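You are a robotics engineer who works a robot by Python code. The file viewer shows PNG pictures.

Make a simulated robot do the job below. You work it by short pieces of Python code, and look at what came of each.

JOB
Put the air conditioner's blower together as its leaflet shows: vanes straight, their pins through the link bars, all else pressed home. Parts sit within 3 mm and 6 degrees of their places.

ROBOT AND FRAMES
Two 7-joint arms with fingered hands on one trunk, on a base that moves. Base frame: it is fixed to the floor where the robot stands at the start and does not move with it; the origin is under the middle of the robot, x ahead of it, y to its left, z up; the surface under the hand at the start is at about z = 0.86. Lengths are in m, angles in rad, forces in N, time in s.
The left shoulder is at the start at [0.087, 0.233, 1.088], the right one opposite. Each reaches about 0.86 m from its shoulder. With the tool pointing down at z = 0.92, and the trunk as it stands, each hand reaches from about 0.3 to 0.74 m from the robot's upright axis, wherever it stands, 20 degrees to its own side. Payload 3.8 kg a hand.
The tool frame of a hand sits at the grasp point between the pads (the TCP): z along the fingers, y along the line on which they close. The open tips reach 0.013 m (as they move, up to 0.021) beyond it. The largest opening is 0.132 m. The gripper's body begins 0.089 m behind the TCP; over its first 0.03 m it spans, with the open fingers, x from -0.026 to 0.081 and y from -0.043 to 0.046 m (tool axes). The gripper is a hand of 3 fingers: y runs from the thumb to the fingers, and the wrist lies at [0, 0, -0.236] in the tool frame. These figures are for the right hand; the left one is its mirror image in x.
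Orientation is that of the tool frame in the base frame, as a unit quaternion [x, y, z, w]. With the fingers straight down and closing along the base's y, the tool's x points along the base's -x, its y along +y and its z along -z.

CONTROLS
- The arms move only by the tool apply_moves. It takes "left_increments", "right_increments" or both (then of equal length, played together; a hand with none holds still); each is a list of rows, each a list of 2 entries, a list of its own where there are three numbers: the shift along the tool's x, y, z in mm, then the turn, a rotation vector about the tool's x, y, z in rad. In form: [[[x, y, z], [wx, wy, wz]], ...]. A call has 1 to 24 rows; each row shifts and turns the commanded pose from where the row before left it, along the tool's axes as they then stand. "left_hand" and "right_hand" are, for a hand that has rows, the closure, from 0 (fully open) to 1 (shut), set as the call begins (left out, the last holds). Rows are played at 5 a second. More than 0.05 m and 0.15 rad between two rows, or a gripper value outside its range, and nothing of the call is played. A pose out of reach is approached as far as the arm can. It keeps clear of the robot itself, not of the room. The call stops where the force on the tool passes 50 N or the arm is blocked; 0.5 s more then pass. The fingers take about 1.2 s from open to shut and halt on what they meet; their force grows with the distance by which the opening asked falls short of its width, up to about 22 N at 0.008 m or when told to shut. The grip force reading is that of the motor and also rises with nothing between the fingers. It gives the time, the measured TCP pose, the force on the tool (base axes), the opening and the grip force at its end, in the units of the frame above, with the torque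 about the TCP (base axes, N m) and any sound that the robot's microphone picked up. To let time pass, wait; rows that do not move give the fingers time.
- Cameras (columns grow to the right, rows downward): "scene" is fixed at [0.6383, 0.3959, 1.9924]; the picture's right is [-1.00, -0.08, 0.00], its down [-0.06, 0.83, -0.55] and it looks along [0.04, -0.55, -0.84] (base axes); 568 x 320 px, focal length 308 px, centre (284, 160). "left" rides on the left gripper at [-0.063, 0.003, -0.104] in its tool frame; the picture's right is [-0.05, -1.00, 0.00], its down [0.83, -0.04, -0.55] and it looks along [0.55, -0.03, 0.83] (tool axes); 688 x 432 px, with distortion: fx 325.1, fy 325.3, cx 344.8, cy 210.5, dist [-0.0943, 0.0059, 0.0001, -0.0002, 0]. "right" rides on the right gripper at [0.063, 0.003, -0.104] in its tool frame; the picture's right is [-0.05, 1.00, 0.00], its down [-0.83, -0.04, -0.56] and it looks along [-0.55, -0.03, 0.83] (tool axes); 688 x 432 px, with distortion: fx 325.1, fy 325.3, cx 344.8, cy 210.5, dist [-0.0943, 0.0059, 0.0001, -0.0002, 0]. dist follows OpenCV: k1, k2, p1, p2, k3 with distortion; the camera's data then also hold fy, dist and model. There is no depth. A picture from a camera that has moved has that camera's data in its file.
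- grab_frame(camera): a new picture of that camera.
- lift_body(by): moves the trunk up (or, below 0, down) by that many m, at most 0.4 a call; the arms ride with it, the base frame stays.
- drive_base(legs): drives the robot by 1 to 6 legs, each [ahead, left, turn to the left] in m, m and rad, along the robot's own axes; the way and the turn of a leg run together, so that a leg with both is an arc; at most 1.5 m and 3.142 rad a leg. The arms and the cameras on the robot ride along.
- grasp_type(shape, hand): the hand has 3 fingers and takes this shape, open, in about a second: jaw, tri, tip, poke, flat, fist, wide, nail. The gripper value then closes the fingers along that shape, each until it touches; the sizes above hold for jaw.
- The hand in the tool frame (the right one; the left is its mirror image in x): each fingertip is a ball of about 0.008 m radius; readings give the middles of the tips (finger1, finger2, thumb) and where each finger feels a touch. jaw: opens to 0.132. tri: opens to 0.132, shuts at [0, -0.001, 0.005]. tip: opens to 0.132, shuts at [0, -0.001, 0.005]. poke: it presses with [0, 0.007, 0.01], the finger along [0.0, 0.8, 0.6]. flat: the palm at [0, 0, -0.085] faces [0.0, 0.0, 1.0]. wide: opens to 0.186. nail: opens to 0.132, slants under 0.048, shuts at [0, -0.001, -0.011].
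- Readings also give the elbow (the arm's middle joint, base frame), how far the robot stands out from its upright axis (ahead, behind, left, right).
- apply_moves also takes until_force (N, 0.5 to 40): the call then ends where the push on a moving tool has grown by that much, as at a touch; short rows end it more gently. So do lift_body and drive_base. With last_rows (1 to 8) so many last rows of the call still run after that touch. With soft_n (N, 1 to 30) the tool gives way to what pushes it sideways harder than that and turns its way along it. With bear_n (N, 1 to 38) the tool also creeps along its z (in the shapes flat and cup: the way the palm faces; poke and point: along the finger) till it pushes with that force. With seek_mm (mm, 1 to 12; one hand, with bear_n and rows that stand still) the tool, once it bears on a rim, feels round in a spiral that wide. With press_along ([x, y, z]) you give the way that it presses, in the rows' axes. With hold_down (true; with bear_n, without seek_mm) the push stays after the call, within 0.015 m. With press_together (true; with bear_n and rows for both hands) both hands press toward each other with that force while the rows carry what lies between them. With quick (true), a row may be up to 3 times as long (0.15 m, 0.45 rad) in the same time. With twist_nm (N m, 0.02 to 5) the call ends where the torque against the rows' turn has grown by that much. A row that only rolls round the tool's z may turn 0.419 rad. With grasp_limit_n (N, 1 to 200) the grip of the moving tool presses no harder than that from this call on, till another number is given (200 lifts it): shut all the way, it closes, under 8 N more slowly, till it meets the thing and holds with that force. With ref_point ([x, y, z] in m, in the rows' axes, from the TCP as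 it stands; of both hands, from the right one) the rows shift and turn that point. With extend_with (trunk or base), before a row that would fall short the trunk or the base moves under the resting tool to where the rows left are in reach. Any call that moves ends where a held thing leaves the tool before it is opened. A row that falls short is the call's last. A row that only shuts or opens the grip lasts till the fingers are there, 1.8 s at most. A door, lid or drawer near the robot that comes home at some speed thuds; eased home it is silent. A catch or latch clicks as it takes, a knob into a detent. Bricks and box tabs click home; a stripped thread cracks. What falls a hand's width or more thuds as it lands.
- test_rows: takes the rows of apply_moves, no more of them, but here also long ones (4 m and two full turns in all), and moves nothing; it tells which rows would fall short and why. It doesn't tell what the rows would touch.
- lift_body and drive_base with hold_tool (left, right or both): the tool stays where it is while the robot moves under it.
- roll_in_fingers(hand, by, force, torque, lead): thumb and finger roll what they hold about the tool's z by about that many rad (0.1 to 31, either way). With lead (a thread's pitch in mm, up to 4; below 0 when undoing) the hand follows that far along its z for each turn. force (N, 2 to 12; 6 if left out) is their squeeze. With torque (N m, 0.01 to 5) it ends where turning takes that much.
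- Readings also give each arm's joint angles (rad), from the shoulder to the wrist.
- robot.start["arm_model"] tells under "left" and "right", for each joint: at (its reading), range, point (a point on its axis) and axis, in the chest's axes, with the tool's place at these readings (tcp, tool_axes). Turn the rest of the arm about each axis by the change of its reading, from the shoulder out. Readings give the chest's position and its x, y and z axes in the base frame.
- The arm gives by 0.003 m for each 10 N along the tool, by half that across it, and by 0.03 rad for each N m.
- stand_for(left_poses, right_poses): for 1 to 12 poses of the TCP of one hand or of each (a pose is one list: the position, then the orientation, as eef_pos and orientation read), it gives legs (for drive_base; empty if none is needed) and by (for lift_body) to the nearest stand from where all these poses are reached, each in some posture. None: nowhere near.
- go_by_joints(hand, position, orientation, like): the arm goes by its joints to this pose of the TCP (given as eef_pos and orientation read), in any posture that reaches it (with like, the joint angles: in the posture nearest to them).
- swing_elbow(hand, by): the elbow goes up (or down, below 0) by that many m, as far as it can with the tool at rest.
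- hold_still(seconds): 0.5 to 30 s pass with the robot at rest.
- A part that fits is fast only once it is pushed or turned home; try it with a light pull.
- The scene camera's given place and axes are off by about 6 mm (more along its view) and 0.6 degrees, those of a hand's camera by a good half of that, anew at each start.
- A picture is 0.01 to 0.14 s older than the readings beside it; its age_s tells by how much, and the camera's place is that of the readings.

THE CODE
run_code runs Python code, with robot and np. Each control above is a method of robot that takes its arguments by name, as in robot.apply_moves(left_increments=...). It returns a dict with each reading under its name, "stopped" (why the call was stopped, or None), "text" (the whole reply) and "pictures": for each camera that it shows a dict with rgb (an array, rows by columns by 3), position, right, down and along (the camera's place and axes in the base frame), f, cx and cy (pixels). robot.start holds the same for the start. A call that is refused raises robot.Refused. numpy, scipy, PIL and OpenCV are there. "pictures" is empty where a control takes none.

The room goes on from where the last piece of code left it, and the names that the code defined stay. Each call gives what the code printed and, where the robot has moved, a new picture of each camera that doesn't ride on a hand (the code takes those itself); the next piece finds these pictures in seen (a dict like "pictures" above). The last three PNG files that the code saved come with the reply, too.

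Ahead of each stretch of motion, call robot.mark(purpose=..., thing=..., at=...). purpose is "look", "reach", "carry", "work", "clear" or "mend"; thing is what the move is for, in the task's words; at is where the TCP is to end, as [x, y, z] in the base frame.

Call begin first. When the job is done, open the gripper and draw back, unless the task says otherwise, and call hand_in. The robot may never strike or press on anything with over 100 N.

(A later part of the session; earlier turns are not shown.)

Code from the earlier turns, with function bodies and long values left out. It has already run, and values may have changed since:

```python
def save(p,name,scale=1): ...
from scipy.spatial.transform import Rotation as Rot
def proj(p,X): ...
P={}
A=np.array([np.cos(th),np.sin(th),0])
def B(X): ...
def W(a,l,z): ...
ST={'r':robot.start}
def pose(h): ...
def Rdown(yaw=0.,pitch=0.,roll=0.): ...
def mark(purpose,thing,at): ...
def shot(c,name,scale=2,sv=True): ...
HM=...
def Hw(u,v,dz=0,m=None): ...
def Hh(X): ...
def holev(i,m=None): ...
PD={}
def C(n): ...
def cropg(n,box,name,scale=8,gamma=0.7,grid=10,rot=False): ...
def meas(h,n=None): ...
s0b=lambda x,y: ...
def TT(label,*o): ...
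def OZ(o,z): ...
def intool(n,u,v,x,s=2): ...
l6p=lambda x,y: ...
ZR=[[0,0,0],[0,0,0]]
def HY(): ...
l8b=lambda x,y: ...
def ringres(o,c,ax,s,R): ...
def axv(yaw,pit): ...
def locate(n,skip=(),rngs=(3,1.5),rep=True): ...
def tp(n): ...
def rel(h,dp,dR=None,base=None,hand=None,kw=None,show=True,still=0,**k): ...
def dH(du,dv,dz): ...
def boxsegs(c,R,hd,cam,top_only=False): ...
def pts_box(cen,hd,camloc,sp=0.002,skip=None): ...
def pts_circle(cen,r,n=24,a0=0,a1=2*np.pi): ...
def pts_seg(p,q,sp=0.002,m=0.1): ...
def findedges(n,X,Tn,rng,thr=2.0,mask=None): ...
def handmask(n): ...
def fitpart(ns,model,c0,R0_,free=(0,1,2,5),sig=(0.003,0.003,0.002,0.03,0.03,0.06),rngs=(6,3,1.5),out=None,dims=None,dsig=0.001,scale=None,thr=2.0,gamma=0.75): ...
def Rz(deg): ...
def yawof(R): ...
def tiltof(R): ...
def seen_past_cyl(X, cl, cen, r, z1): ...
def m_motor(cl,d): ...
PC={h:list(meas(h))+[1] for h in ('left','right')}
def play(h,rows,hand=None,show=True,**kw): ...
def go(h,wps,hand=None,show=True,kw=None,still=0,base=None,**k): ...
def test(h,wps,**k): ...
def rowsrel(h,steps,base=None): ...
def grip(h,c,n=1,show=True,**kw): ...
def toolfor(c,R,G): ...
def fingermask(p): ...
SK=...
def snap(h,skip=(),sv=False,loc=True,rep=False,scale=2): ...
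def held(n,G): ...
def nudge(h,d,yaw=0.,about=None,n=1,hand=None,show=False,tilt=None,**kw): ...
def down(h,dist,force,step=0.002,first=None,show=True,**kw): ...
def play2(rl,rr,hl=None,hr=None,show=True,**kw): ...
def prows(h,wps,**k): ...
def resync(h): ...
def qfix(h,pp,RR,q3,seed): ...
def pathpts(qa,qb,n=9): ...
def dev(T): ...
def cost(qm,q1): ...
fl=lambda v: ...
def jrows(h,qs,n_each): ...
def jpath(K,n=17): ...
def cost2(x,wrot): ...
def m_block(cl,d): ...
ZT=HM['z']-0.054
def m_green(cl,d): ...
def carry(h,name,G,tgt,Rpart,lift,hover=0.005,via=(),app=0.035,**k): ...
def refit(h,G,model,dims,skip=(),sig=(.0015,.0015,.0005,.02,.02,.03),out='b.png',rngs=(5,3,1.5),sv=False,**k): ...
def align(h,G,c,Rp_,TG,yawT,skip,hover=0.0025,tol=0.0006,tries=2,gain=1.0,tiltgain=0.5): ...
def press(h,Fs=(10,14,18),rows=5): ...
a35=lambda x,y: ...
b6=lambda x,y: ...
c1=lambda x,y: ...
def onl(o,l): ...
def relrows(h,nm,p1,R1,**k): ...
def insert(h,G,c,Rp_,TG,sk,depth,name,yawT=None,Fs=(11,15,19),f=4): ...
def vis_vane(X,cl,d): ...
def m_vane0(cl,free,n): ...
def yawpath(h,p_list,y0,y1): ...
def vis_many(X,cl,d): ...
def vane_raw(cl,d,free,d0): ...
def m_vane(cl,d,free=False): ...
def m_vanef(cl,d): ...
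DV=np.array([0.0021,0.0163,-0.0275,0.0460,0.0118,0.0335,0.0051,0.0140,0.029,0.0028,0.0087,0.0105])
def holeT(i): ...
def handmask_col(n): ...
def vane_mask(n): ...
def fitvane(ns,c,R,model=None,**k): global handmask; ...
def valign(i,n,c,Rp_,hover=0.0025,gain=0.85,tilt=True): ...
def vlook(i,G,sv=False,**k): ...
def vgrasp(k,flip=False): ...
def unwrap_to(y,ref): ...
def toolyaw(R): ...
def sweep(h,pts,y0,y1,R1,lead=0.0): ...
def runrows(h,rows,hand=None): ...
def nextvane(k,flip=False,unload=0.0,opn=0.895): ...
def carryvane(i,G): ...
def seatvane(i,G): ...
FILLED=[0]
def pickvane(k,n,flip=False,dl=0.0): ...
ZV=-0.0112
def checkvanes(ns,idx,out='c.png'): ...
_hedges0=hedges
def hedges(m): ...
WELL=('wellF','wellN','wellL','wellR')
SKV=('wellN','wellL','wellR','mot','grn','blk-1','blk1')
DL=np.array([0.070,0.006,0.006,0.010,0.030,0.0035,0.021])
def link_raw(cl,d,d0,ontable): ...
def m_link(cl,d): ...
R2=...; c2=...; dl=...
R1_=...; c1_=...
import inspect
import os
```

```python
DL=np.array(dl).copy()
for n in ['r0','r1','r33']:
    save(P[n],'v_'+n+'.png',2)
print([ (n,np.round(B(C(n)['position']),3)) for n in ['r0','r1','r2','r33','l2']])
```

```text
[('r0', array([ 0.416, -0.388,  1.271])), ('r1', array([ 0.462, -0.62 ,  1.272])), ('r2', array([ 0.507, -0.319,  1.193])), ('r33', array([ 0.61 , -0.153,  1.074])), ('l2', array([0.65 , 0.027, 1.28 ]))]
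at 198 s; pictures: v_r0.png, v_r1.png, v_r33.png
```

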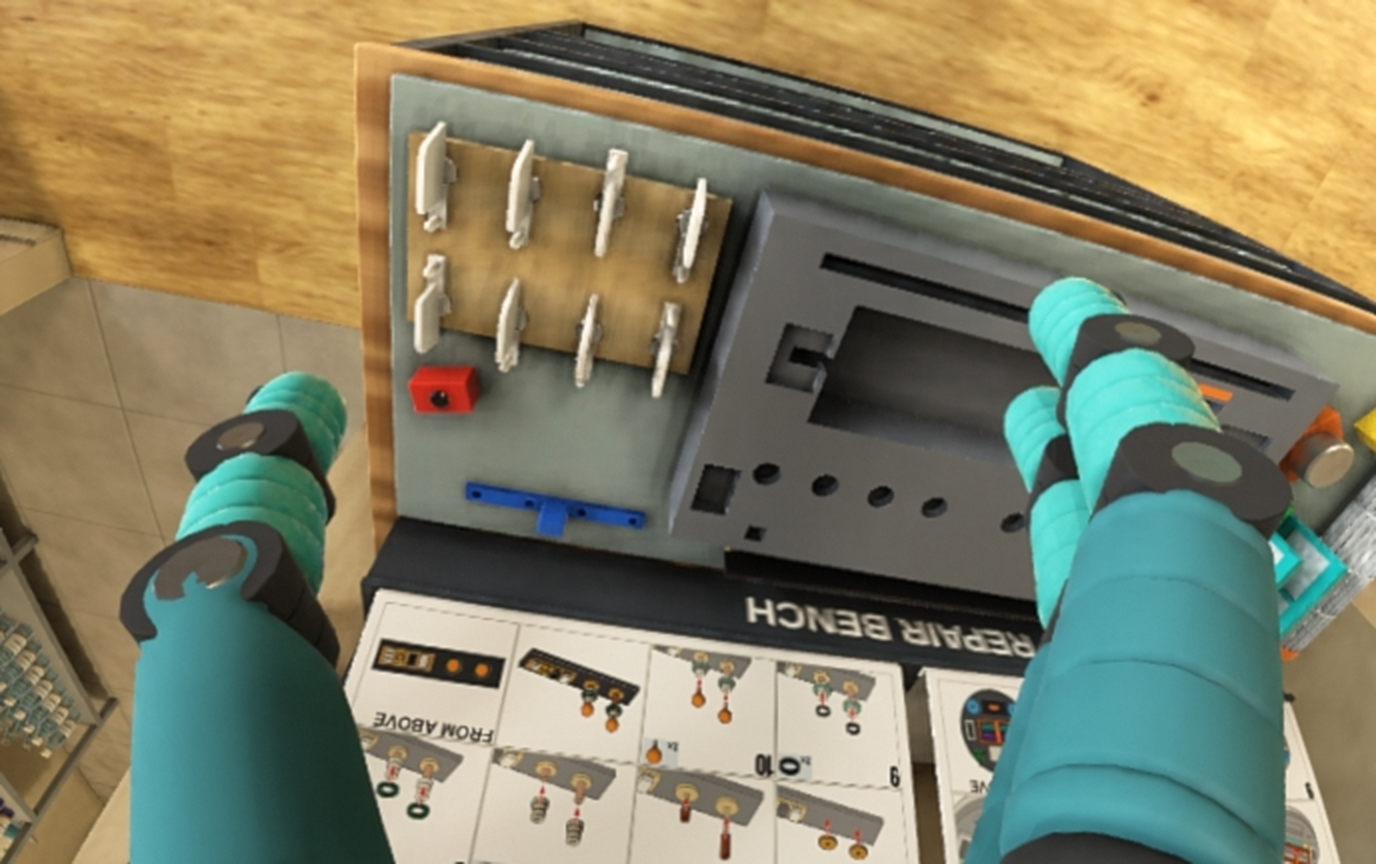

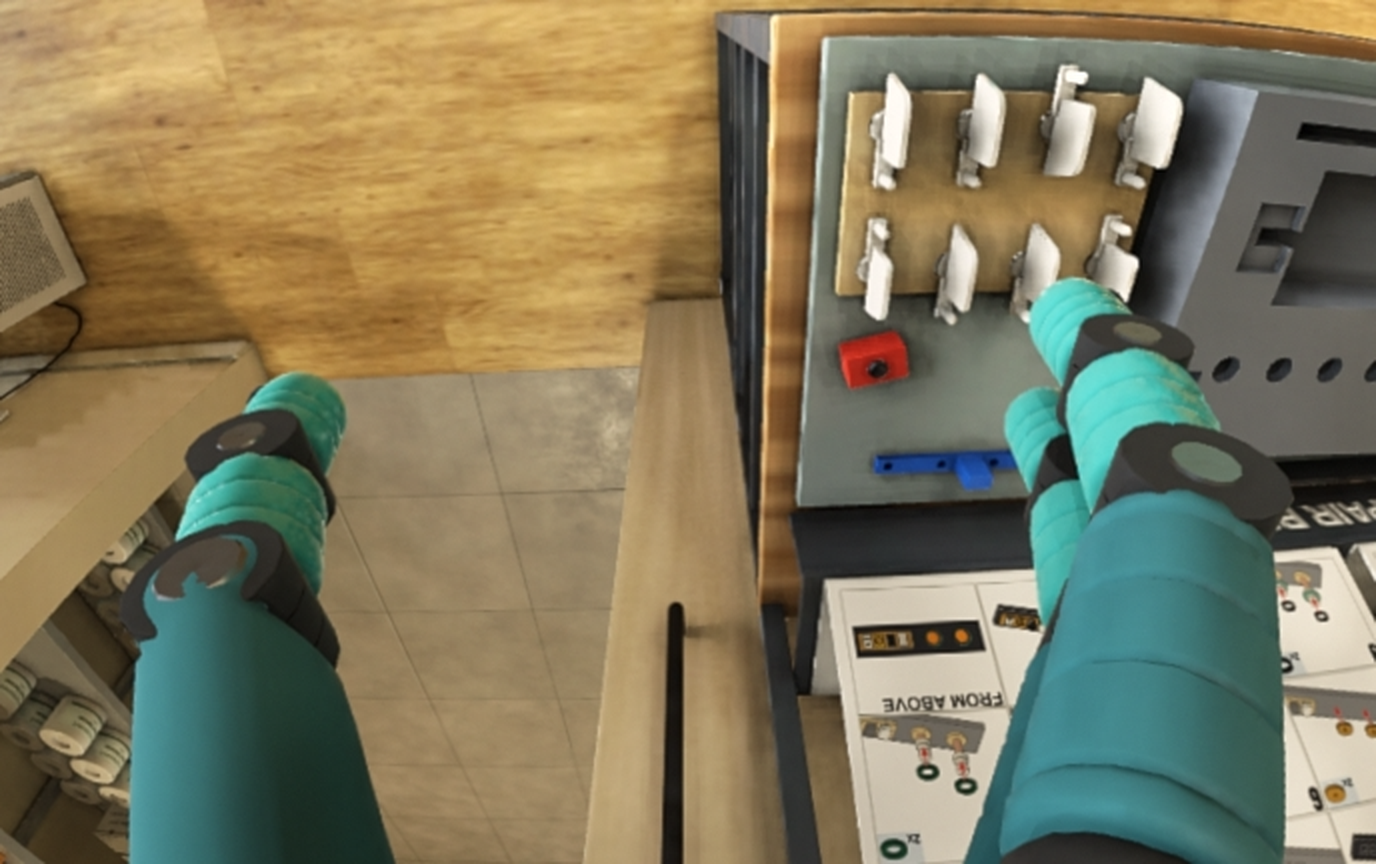

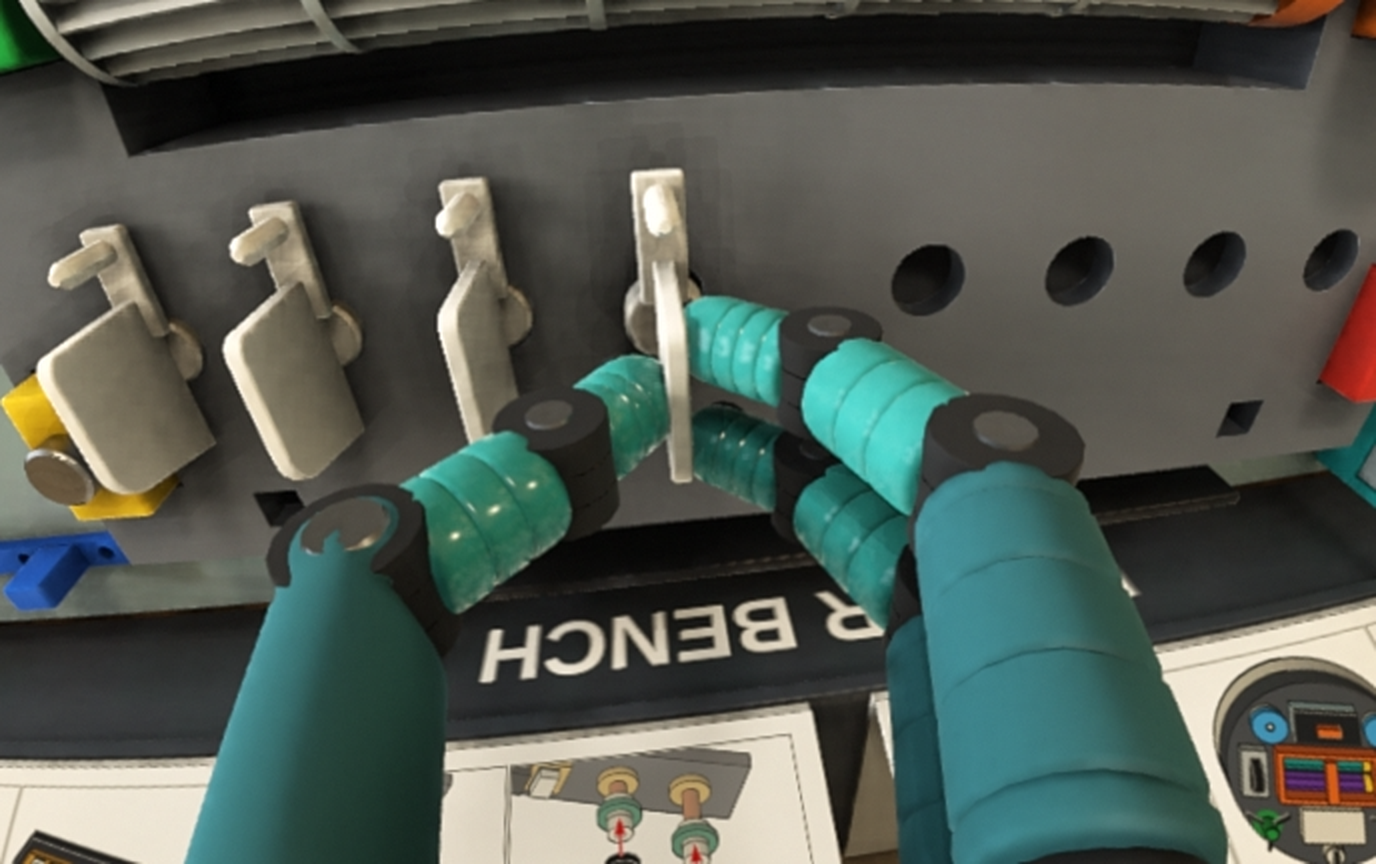

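```python
def o2(n,x,y): return (C(n),x/2-.5,y/2-.5)
TT('strip bottom corner',o2('r0',398,517),o2('r1',790,513),o2('r2',386,553))
TT('strip top corner',o2('r0',364,579),o2('r1',797,568),o2('r2',352,636))
TT('leaflet corner',o2('r0',378,591),o2('r1',825,580),o2('r2',366,646))
TT('orange knob L',o2('r0',482,671),o2('r1',962,636),o2('r2',497,724))
TT('H of BENCH',o2('r0',750,597),o2('r2',829,568),o2('r33',489,630))
TT('green ring',o2('r0',418,810),o2('r1',965,786))
TT('corner 2',o2('r0',902,664),o2('r33',808,704),o2('l2',938,205))
```

```text
strip bottom corner [ 0.8243 -0.5525  0.8646] [2.5 2.8 3. ]
strip top corner [ 0.8301 -0.5549  0.9287] [1.7 3.  1.7]
leaflet corner [ 0.8242 -0.5374  0.9437] [0.5 0.3 0.3]
orange knob L [ 0.8396 -0.4473  0.9878] [0.1 0.  0.1]
H of BENCH [ 0.8291 -0.243   0.8886] [0.4 0.5 0.1]
green ring [ 0.8723 -0.4676  1.0767] [0.5 0.5]
corner 2 [ 0.8288 -0.1165  0.942 ] [1.8 0.9 1.9]
at 198 s; pictures: none, as the robot has not moved
```

```python
print(ST['r']['right_fingertips'])
LROLL=-10
def lgrasp1(c,R):
    Rg=Rdown(yawof(R),0,LROLL); mid=c+[0,0,0.0235]
    return mid-Rg.apply([0,0,0.0048]),Rg
pg,Rg=lgrasp1(c1_,R1_); p0,R0=PC['right'][:2]
wr=[(p0+[0,0,0.034],R0),(np.r_[(pg-0.012*A)[:2],0.995],Rg),(pg+[0,0,0.04]-0.004*A,Rg)]
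print(B(pg),B(p0))
ok=test('right',wr+[(pg,Rg)],n=22)
if ok:
    mark('clear','vane',p0+[0,0,0.034])
    play('right',[ZR]*2,0.895,show=False)
    mark('reach','link bar',pg)
    r=runrows('right',prows('right',wr,blend=0.012,step=0.035,rstep=0.12))
    n=snap('right',skip=SKV+tuple('h%d'%j for j in FILLED),sv=True,rep=True); print(n)
```

```text
[[0.0127, 0.0079, 0.0047], [-0.012, 0.0068, 0.0043], [0.0008, -0.0081, 0.0022]]
[ 0.7723 -0.4181  0.8996] [ 0.6755 -0.151   0.9588]
22 rows: every row is in reach
t=203.3 stopped=None
 right: B=[ 0.7687 -0.4183  0.939 ] H=[ 0.1526 -0.2961  0.0136] ypr=[ 89.58  -0.08 -10.01] F=[-0.3  0.  -0.6] M=[ 0.02 -0.03  0.02] w=0.0144 g=0.0 q=[ 2.09  1.41 -1.51  1.5  -1.41  1.42  0.56]
   meas-cmd mm [ 0.4 -0.2 -0.6] deg [-0.08 -0.01  0.06]
r35 edges 31 med 0.09 corr vs mean reading mm [-0.3 -0.2 -0.3] mrad [-0.2 -0.1  0.4]
r35
at 203 s; pictures: scene, r35.png
```

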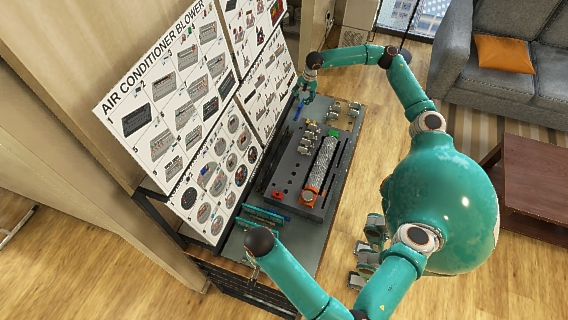

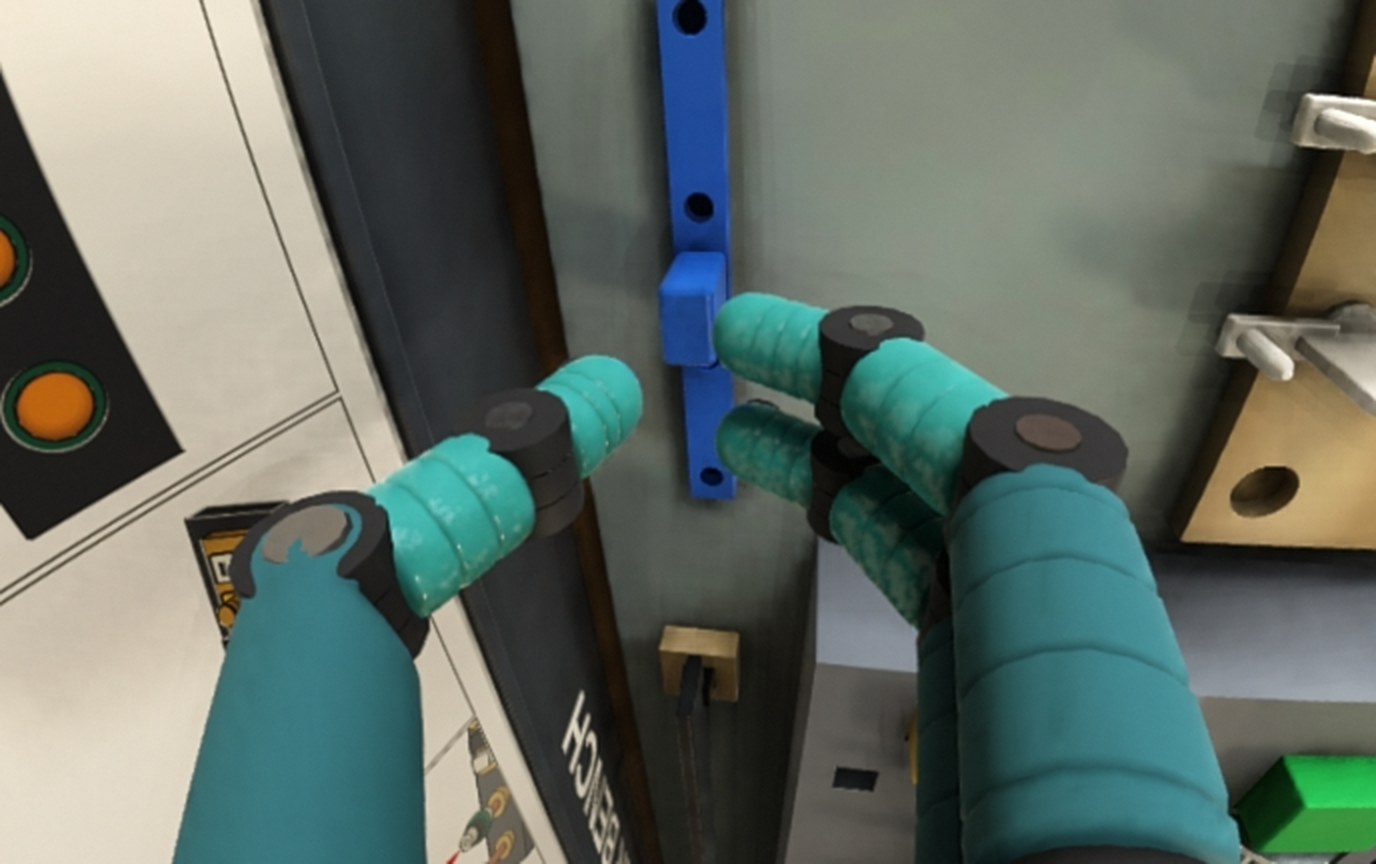

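```python
c,R,dm=fitpart(['r35'],m_link,c1_,R1_,free=(0,1,5),sig=(.002,.002,.001,.02,.02,.03),dims=DL,dsig=0.0003,rngs=(4,2,1.5),out='a.png')
print(B(c),yawof(R)); print(ST['r']['right_fingertips'])
cropg('r35',[310,80,400,200],'b.png',scale=8)
```

```text
fit: 148 pts, med 0.13px, inl 0.89; shift mm/mrad [ 1.1 -0.1 -1.6] dims [72.   7.1  5.7 10.2 29.5  3.6 21.1]
[ 0.7732 -0.417   0.8714] 89.4268372096315
[[0.0124, 0.015, 0.0049], [-0.0118, 0.0147, 0.0047], [0.0004, -0.0159, 0.0035]]
at 203 s; pictures: a.png, b.png
```

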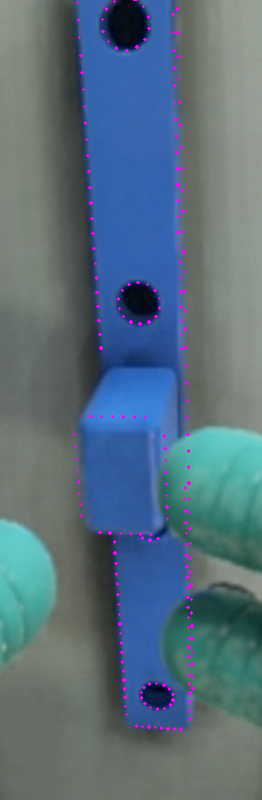

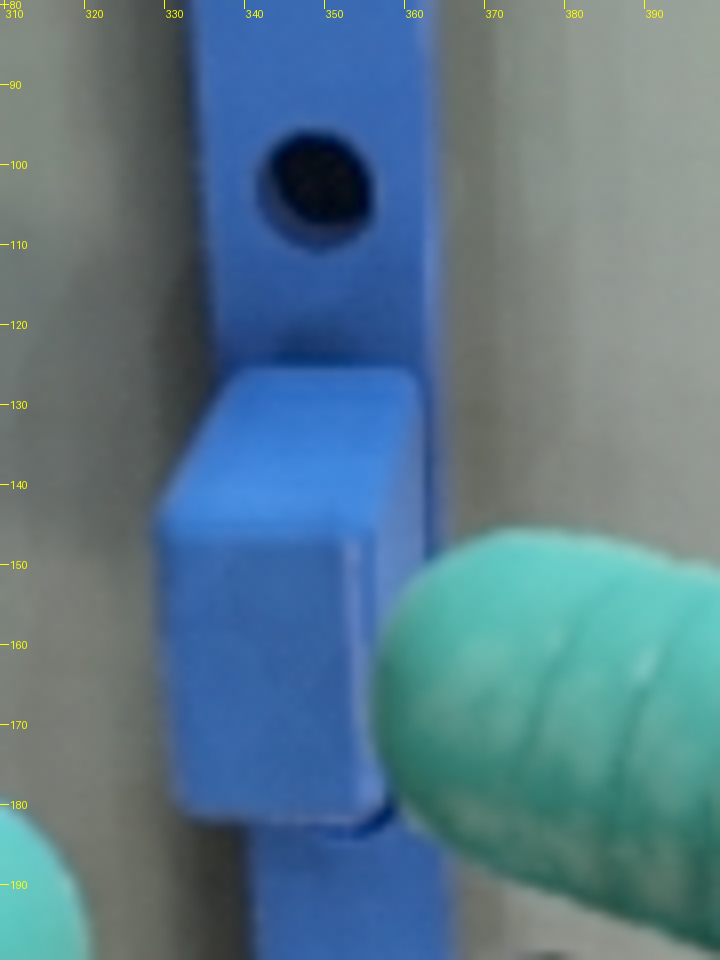

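```python
KW=0.006
def link_raw(cl,d,d0,ontable):
    hl,hw,t,kl,kz,rh,p=d; ps=[]
    def seg(p,q,n,m=0.05):
        p,q=np.array(p,float),np.array(q,float); return [np.r_[p+(q-p)*t,(q-p)/np.linalg.norm(q-p)] for t in np.linspace(m,1-m,n)]
    for s in (-1,1):
        for e in (-1,1): ps+=seg([e*kl,s*hw,t],[e*hl,s*hw,t],24)
        ps+=seg([s*hl,-hw,t],[s*hl,hw,t],8,0.15)+seg([-kl,s*KW,kz],[kl,s*KW,kz],8,0.15)+seg([s*kl,-KW,kz],[s*kl,KW,kz],6,0.2)
        if s*cl[1]>0.02: ps+=seg([-hl,s*hw,0],[hl,s*hw,0],40)
        if s*cl[0]>0.09: ps+=seg([s*hl,-hw,0],[s*hl,hw,0],6,0.15)
        if cl[0]>0.03: ps+=seg([kl,s*KW,t],[kl,s*KW,kz],8,0.15) if s*cl[1]<KW else []
        if cl[0]<-0.03: ps+=seg([-kl,s*KW,t],[-kl,s*KW,kz],8,0.15) if s*cl[1]<KW else []
    for x in (-3,-1,1,3): ps+=pts_circle([x*p,0,t],rh,14)
    return np.array(ps)
c,R,dm=fitpart(['r35'],m_link,c,R,free=(0,1,5),sig=(.002,.002,.001,.02,.02,.03),dims=DL,dsig=0.0003,rngs=(2,1.5),out=None)
c1_,R1_=c,R; pg,Rg=lgrasp1(c1_,R1_); pg=pg+0.0004*(-A)
mark('reach','link bar',pg)
r=play('right',relrows('right','r35',pg,Rg,n=5),0.81,show=True)
t,R=meas('right'); e=R.inv().apply(pg-t)*1000; print(' grasp err',np.round(e,1),r['right_ft_force'],r.get('right_touch'))
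if np.linalg.norm(e)<4 and not r['stopped']:
    e[np.abs(e)<0.7]=0
    r=play('right',[[fl(e*0.8),[0,0,0]]]+[ZR]*3,1.0,show=True,grasp_limit_n=14); print(r['right_fingertips'],r.get('right_touch'))
n=snap('right',skip=SKV+tuple('h%d'%j for j in FILLED),sv=True,rep=True); print(n)
c,Rl,dm=fitpart([n],m_link,c1_,R1_,free=(0,1,2,3,4,5),sig=(.002,.002,.0005,.03,.01,.03),dims=DL,dsig=0.00002,rngs=(4,2,1.5),out='a.png')
t,R=tp(n); G=(R.inv().apply(c-t),R.inv()*Rl); print(B(c),yawof(Rl),tiltof(Rl),G[0])
```

```text
fit: 161 pts, med 0.13px, inl 0.96; shift mm/mrad [ 0.2 -0.1 -0.2] dims [72.   7.1  5.3  9.8 29.9  3.6 21.1]
t=204.8 stopped=None
 right: B=[ 0.7726 -0.4153  0.9027] H=[ 0.1563 -0.293  -0.0227] ypr=[ 89.59   0.02 -10.08] F=[ 0.4 -0.2  0.5] M=[-0.   -0.02  0.04] w=0.0256 g=0.1 q=[ 2.03  1.4  -1.52  1.51 -1.44  1.34  0.57]
   meas-cmd mm [0.7 1.1 1.4] deg [ 0.03 -0.07  0.17]
 grasp err [0.5 0.6 2.5] [0.3, -0.3, 0.5] None
t=206.1 stopped=None
 right: B=[ 0.7743 -0.4151  0.9002] H=[ 0.158  -0.2927 -0.0252] ypr=[ 89.59   0.02 -10.08] F=[-0.3  0.  -0.2] M=[ 0.    0.   -0.02] w=0.0099 g=9.8 q=[ 2.02  1.39 -1.52  1.5  -1.44  1.34  0.57]
   meas-cmd mm [1.8 1.  0.4] deg [ 0.02 -0.06  0.14]
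 left_mean force: [-0.01, 0.17, -0.34] | right_mean force: [-0.03, 0.26, 0.3] | right_touch: [[0.0116, 0.0073, 0.0052], [-0.0091, 0.0078, 0.0045], [0.0, -0.0051, 0.0028]]
[[0.0119, 0.0125, 0.0056], [-0.0119, 0.0128, 0.0048], [-0.0001, -0.0121, 0.0028]] [[0.0116, 0.0073, 0.0052], [-0.0091, 0.0078, 0.0045], [0.0, -0.0051, 0.0028]]
r36 edges 4 med 0.23 corr vs mean reading mm [ 0.4 -0.  -0.1] mrad [-0.1  0.  -0.2]
r36
fit: 89 pts, med 0.29px, inl 0.78; shift mm/mrad [  0.6  -0.2   0.6 -34.7  -2.7  -2.8] dims [72.1  7.   5.8 10.1 29.5  3.5 21.1]
[ 0.7735 -0.4161  0.872 ] 89.26112961349705 [ 0.1302 -1.987 ] [0.0002 0.0054 0.0281]
at 206 s; pictures: scene, r36.png, a.png
```

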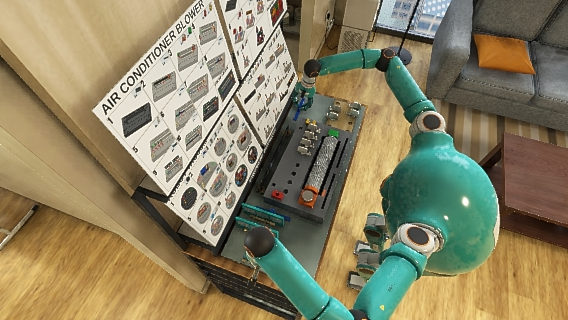

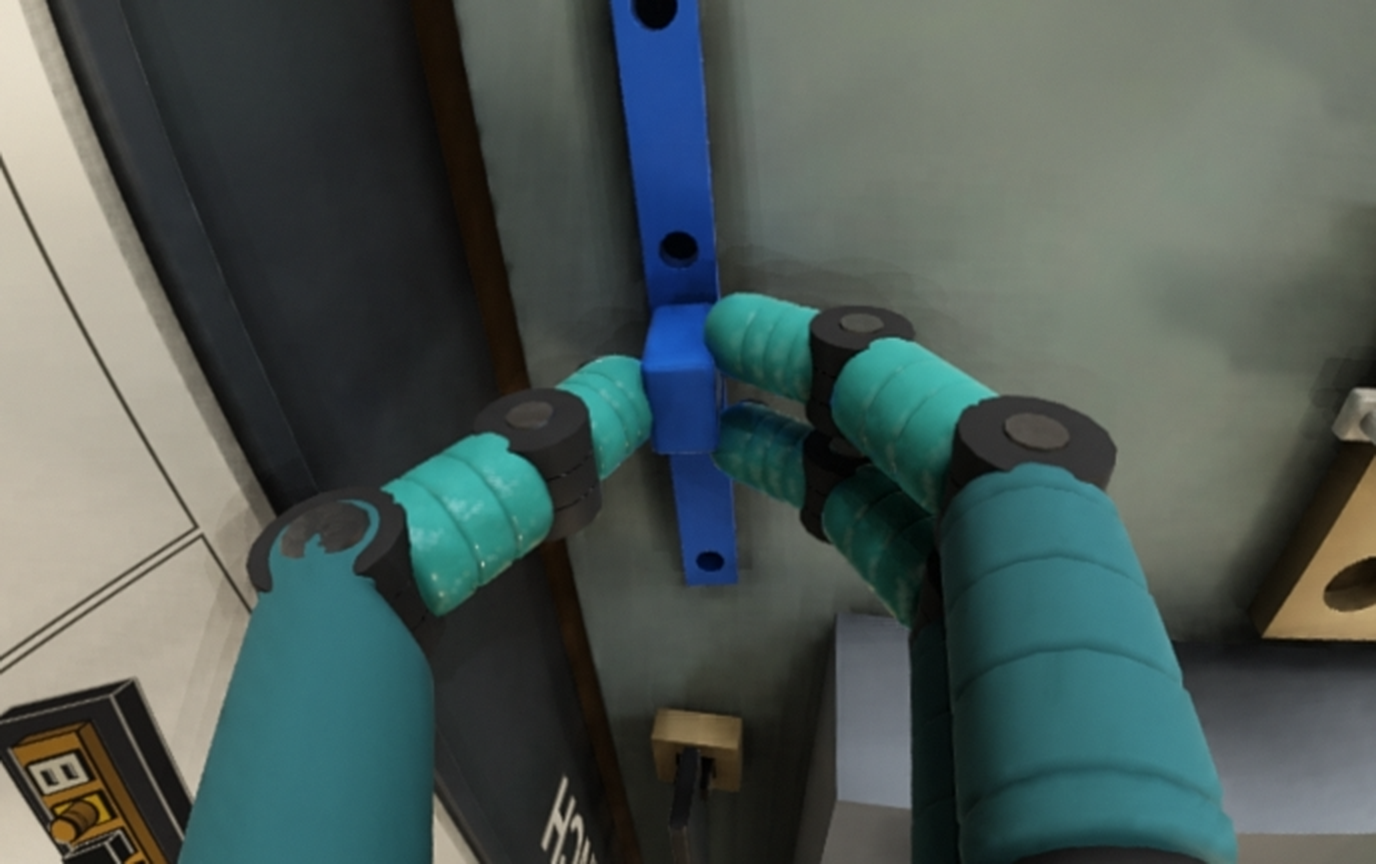

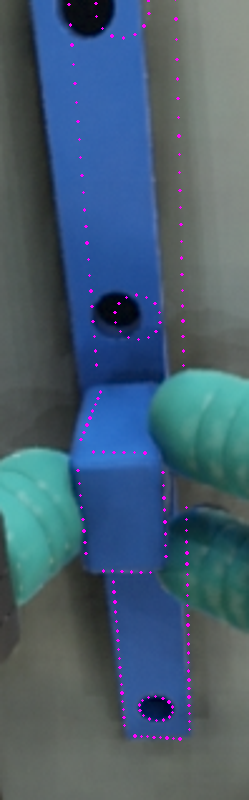

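```python
for y0 in (3,5):
    c,Rl,dm=fitpart(['r36'],m_link,c1_+0.0015*A,Rot.from_euler('z',np.radians(y0))*R1_,free=(0,1,2,3,4,5),sig=(.002,.002,.001,.05,.02,.05),dims=DL,dsig=0.00002,rngs=(8,5,3,2,1.5),out='a.png')
    t,R=tp('r36'); G=(R.inv().apply(c-t),R.inv()*Rl); print(B(c),yawof(Rl),tiltof(Rl),G[0])
cropg('r36',[290,0,400,300],'b.png',scale=3)
```

```text
fit: 133 pts, med 0.14px, inl 0.97; shift mm/mrad [  -0.1   -1.2    1.9 -116.8    7.6  -18.1] dims [72.1  7.   5.8 10.1 29.5  3.6 21.1]
[ 0.776  -0.4169  0.8733] 91.35691916421106 [-0.2119 -6.6859] [0.0009 0.0027 0.0273]
fit: 133 pts, med 0.14px, inl 0.97; shift mm/mrad [  -0.2   -1.2    1.9 -116.4    9.5  -52.9] dims [72.1  7.   5.8 10.1 29.5  3.6 21.1]
[ 0.776  -0.4169  0.8733] 91.35931321606563 [-0.2064 -6.6735] [0.0009 0.0027 0.0273]
at 206 s; pictures: a.png, b.png
```

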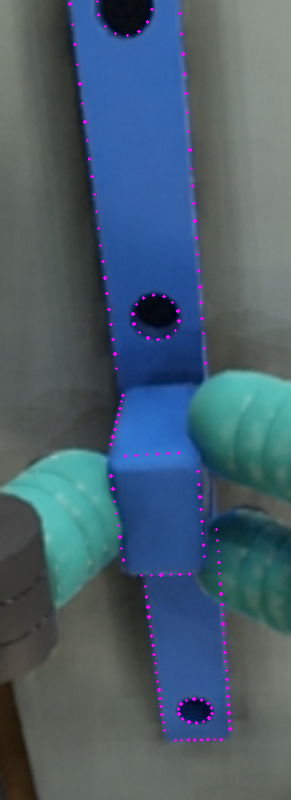

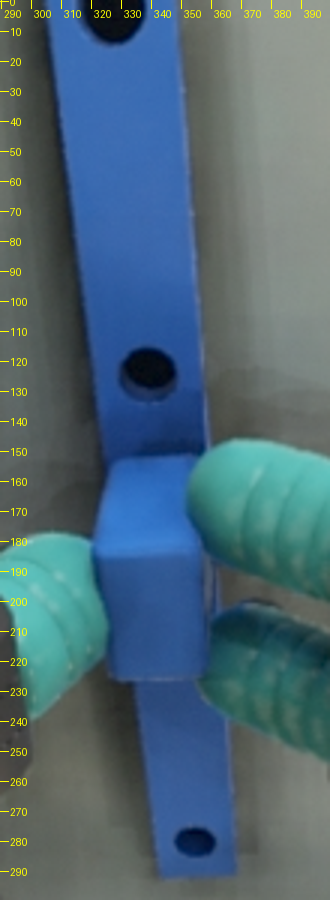

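```python
SK1=SKV+tuple('h%d'%j for j in FILLED)
VC1=np.mean([holev(i) for i in range(4)]); UP=HM['hole_u']-0.029
TL=Hw(UP,VC1,0.003); RL=Rz(HY()+90); print(Hh(TL))
r=carry('right','link bar',G,TL,RL,lift=1.01,hover=0.024,app=0.028)
n,c,Rl,G=refit('right',G,m_link,DL,skip=SK1,sig=(.001,.001,.001,.03,.02,.03),rngs=(4,2.5,1.5),sv=True); print(n,G[0])
```

```text
[ 0.0189 -0.0961  0.003 ]
20 rows: every row is in reach
t=209.6 stopped=None
 right: B=[ 0.6429 -0.2116  0.9795] H=[ 0.0194 -0.094   0.0541] ypr=[86.19  0.09 -3.44] F=[-0.3 -0.9 -0.4] M=[0.01 0.02 0.01] w=0.01 g=10.0 q=[ 2.28  1.18 -1.44  1.9  -1.25  1.56  1.29]
   meas-cmd mm [-0.6  1.3 -0.3] deg [-0.03 -0.1   0.11]
 right_touch: [[0.0104, 0.0068, 0.0052], [-0.0089, 0.0086, 0.0049], [0.0009, -0.0059, 0.0022]]
r37 edges 205 med 0.13 corr vs mean reading mm [-1.  -0.1 -1.3] mrad [ 0.1  0.8 -0. ]
fit: 131 pts, med 0.17px, inl 0.95; shift mm/mrad [-0.3 -0.5  0.1 -3.  15.3  4.4] dims [72.1  7.   5.8 10.1 29.5  3.5 21.1]
 part [ 0.0179 -0.0959  0.0252] yaw 90.36 tilt [-0.8256 -0.146 ]
r37 [0.0011 0.0022 0.0272]
at 210 s; pictures: scene, r37.png, b.png
```

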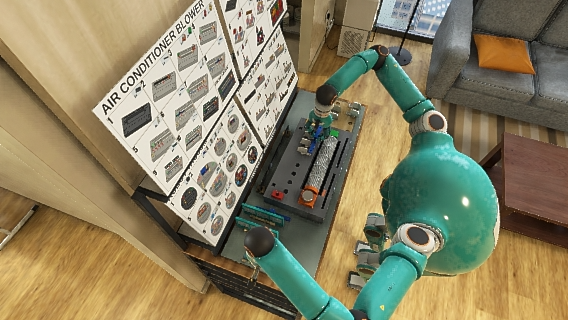

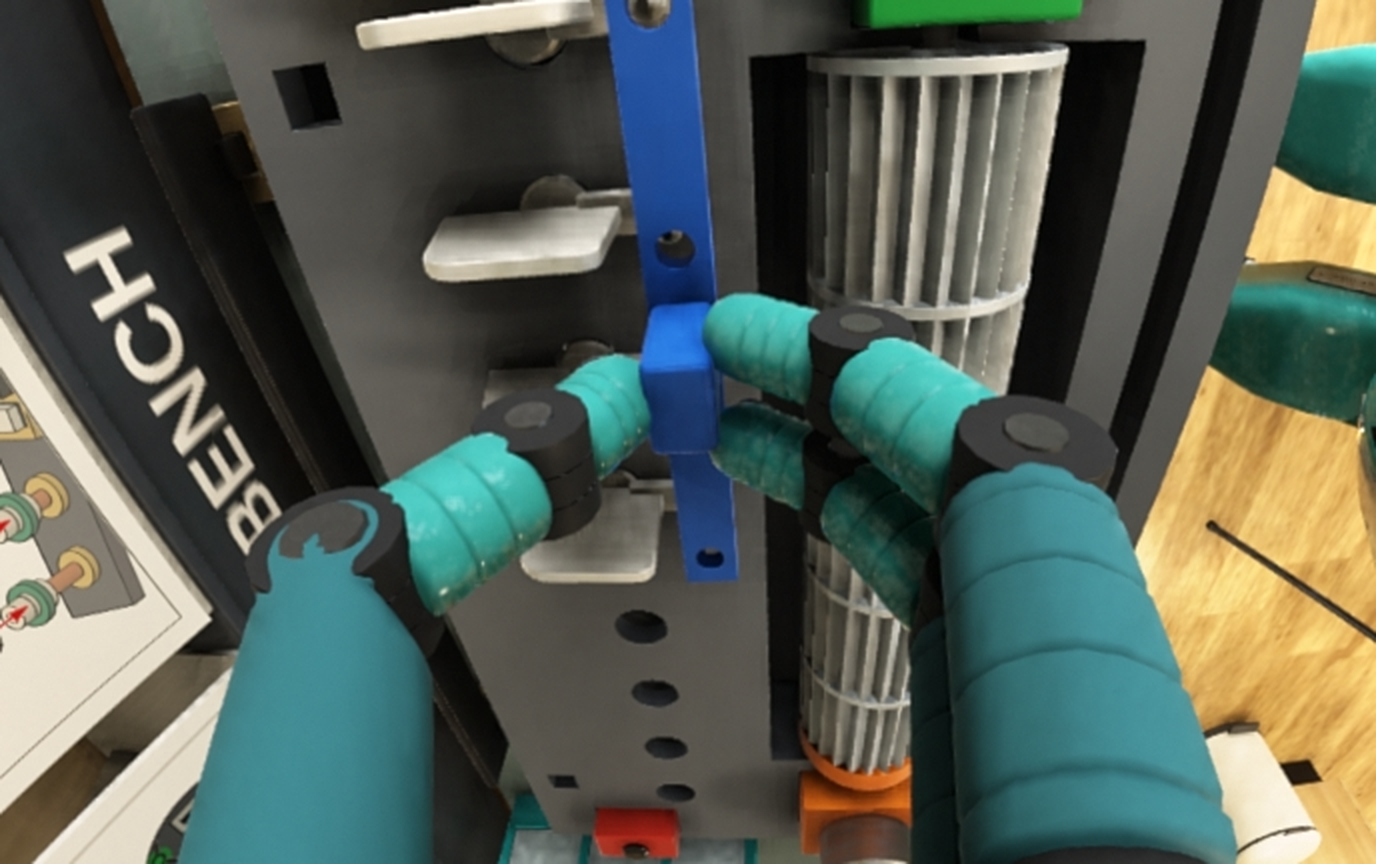

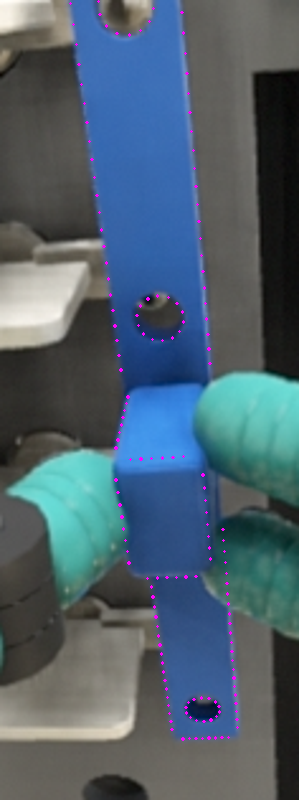

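```python
pins=checkvanes(['r34','r_now'] if 'r_now' in PD else ['r34'],[0,1,2,3],out=None)
print('bar holes',[np.round(Hh(c+Rl.apply([x*DL[6],0,0]))*1000,1) for x in (-3,-1,1,3)])
cropg('r37',[290,0,370,140],'a.png',scale=7)
for i in range(4): print(i,proj(C('r37'),np.array([Hw(pins[i][0],pins[i][1],0.020)])))
res=checkvanes(['r37'],[0,1,3],out='c.png')
```

```text
fit: 117 pts, med 0.29px, inl 0.80; shift mm/mrad [-0.9  1.   0.9 -9.4] dims [  2.1  16.3 -27.5  46.   11.8  33.5   5.1  14.   29.    2.8   8.9  10.5]
  vane 0 off [  0.9  -1.  -10.3] yaw -0.5 pin [ 0.0198 -0.1598  0.0037] dv mm -0.7
fit: 134 pts, med 0.24px, inl 0.87; shift mm/mrad [-1.   1.   0.5 -3.9] dims [  2.1  16.3 -27.5  46.   11.8  33.5   5.1  14.   29.    2.8   8.9  10.5]
  vane 1 off [  1.   -1.  -10.7] yaw -0.2 pin [ 0.02   -0.118   0.0033] dv mm -0.8
fit: 113 pts, med 0.37px, inl 0.81; shift mm/mrad [-0.4  0.2  0.2 -5.5] dims [  2.1  16.3 -27.5  46.   11.8  33.5   5.1  14.   29.    2.8   8.9  10.5]
  vane 2 off [  0.4  -0.2 -11. ] yaw -0.3 pin [ 0.0193 -0.0751  0.003 ] dv mm -0.1
fit: 98 pts, med 0.22px, inl 0.94; shift mm/mrad [ -0.4  -0.3   0.7 -23.5] dims [  2.1  16.3 -27.5  46.   11.8  33.5   5.1  14.   29.    2.8   8.9  10.5]
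  vane 3 off [  0.4   0.3 -10.5] yaw -1.3 pin [ 0.0193 -0.032   0.0035] dv mm 1.0
bar holes [array([  18.3, -159.2,   26.1]), array([  18. , -117. ,   25.5]), array([ 17.7, -74.8,  24.9]), array([ 17.5, -32.6,  24.3])]
0 [[323.0764  -0.5104]]
1 [[334.5793 113.8167]]
2 [[344.912  201.1502]]
3 [[351.5317 266.6179]]
fit: 53 pts, med 0.19px, inl 0.92; shift mm/mrad [-0.6  0.5  1.2 -5.1] dims [  2.1  16.3 -27.5  46.   11.8  33.5   5.1  14.   29.    2.8   8.9  10.5]
  vane 0 off [  0.6  -0.5 -10. ] yaw -0.3 pin [ 0.0195 -0.1596  0.004 ] dv mm -0.4
fit: 84 pts, med 0.22px, inl 0.87; shift mm/mrad [-0.7  0.3  0.4  2.4] dims [  2.1  16.3 -27.5  46.   11.8  33.5   5.1  14.   29.    2.8   8.9  10.5]
  vane 1 off [  0.7  -0.3 -10.8] yaw 0.1 pin [ 0.0197 -0.1175  0.0032] dv mm -0.4
fit: 62 pts, med 0.36px, inl 0.81; shift mm/mrad [ -0.2  -0.3   1.3 -31.9] dims [  2.1  16.3 -27.5  46.   11.8  33.5   5.1  14.   29.    2.8   8.9  10.5]
  vane 3 off [ 0.2  0.3 -9.9] yaw -1.8 pin [ 0.0192 -0.0318  0.0041] dv mm 1.2
at 210 s; pictures: a.png, c.png
```

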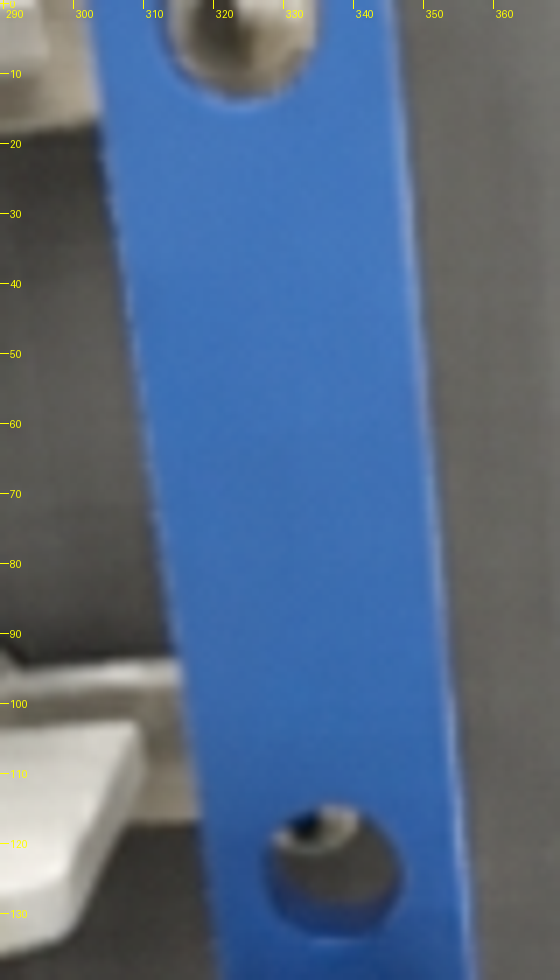

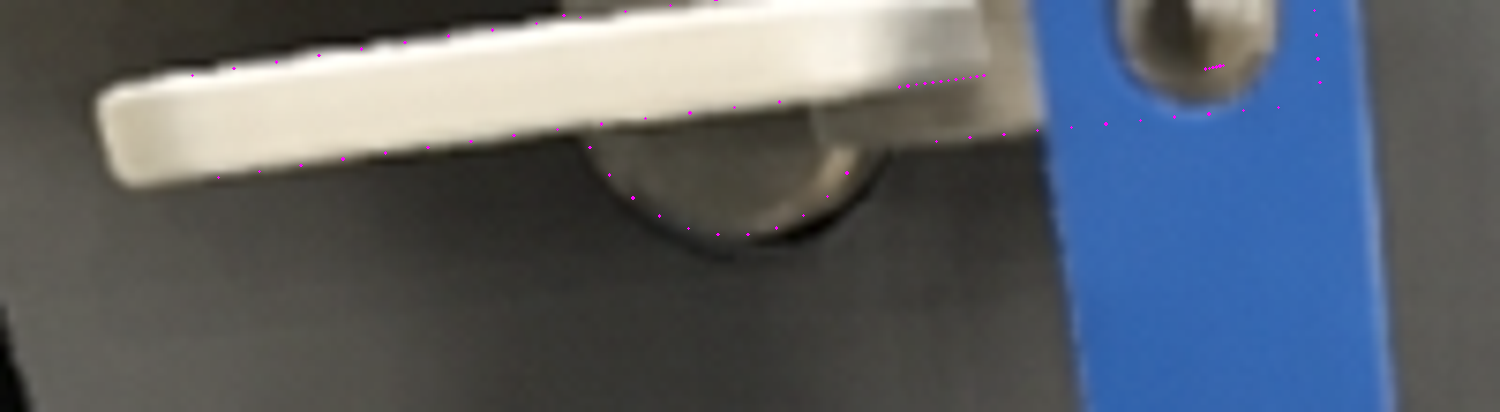

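```python
def lalign(h,c,Rl,n,u,v,yaw,z,gain=0.9):
    e=np.array([u,v,z])-Hh(c); ey=(yaw+HY()-yawof(Rl)+90)%180-90; tl=-tiltof(Rl)*0.8
    nudge(h,dH(*e)*gain,yaw=ey if abs(ey)>0.15 else 0,about=c-tp(n)[0],tilt=tl if np.linalg.norm(tl)>0.4 else None,n=2)
mark('carry','link bar',pose('right')[0]-[0,0,0.022])
lalign('right',c,Rl,n,0.0194,-0.0960,90.15,0.0225)
n,c,Rl,G=refit('right',G,m_link,DL,skip=SK1,sig=(.0005,.0005,.0005,.01,.01,.01),rngs=(3,1.5),out=None)
e=np.array([0.0194,-0.0960,0])-Hh(c)
if np.linalg.norm(e[:2])<0.0016:
    r=down('right',Hh(c)[2]-0.0025,3,step=0.003,first=dH(e[0]*.9,e[1]*.9,0))
    n,c,Rl,G2=refit('right',G,m_link,DL,skip=SK1,sig=(.001,.001,.001,.03,.02,.03),rngs=(4,2.5,1.5),sv=True); print(n,G2[0])
```

```text
r38 edges 203 med 0.12 corr vs mean reading mm [-0.1 -0.5 -1.3] mrad [-0.3  0.6 -0.7]
fit: 131 pts, med 0.21px, inl 0.94; shift mm/mrad [-0.4  0.   0.5 -2.   2.3  0.6] dims [72.1  7.   5.8 10.1 29.5  3.5 21.1]
 part [ 0.019  -0.0965  0.0233] yaw 89.89 tilt [-0.481  -0.1579]
t=212.8 stopped=stopped in row 8 (right hand): the force on the tool changed by as much as was asked; the commanded pose now lies on the row's line, as far along as the tool got
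 right: B=[ 0.6438 -0.2125  0.9584] H=[ 0.0203 -0.0949  0.033 ] ypr=[85.72  0.56 -3.19] F=[ 0.6 -0.3  0.6] M=[-0.02 -0.01  0.  ] w=0.0099 g=12.0 q=[ 2.28  1.19 -1.49  1.92 -1.27  1.5   1.29]
   meas-cmd mm [-1.4 -0.1  1.9] deg [-0.2   0.02 -0.17]
 right_touch: [[0.0117, 0.0067, 0.0046], [-0.0089, 0.0085, 0.0047], [0.0001, -0.0056, 0.0029]] | stopped in row 8 (right hand): the force on the tool changed by as much as was asked; the commanded pose now lies on the row's line, as far along as the tool got
r39 edges 197 med 0.13 corr vs mean reading mm [-0.2 -0.2 -1.1] mrad [ 0.7 -0.1  0.4]
fit: 118 pts, med 0.27px, inl 0.89; shift mm/mrad [ 0.3 -0.3  0.6 -2.1 18.7 -1.9] dims [72.1  7.   5.8 10.1 29.5  3.6 21.1]
 part [ 0.0203 -0.0964  0.0056] yaw 89.77 tilt [-1.5913 -0.2161]
r39 [0.0012 0.0019 0.0262]
at 213 s; pictures: scene, r39.png, b.png
```

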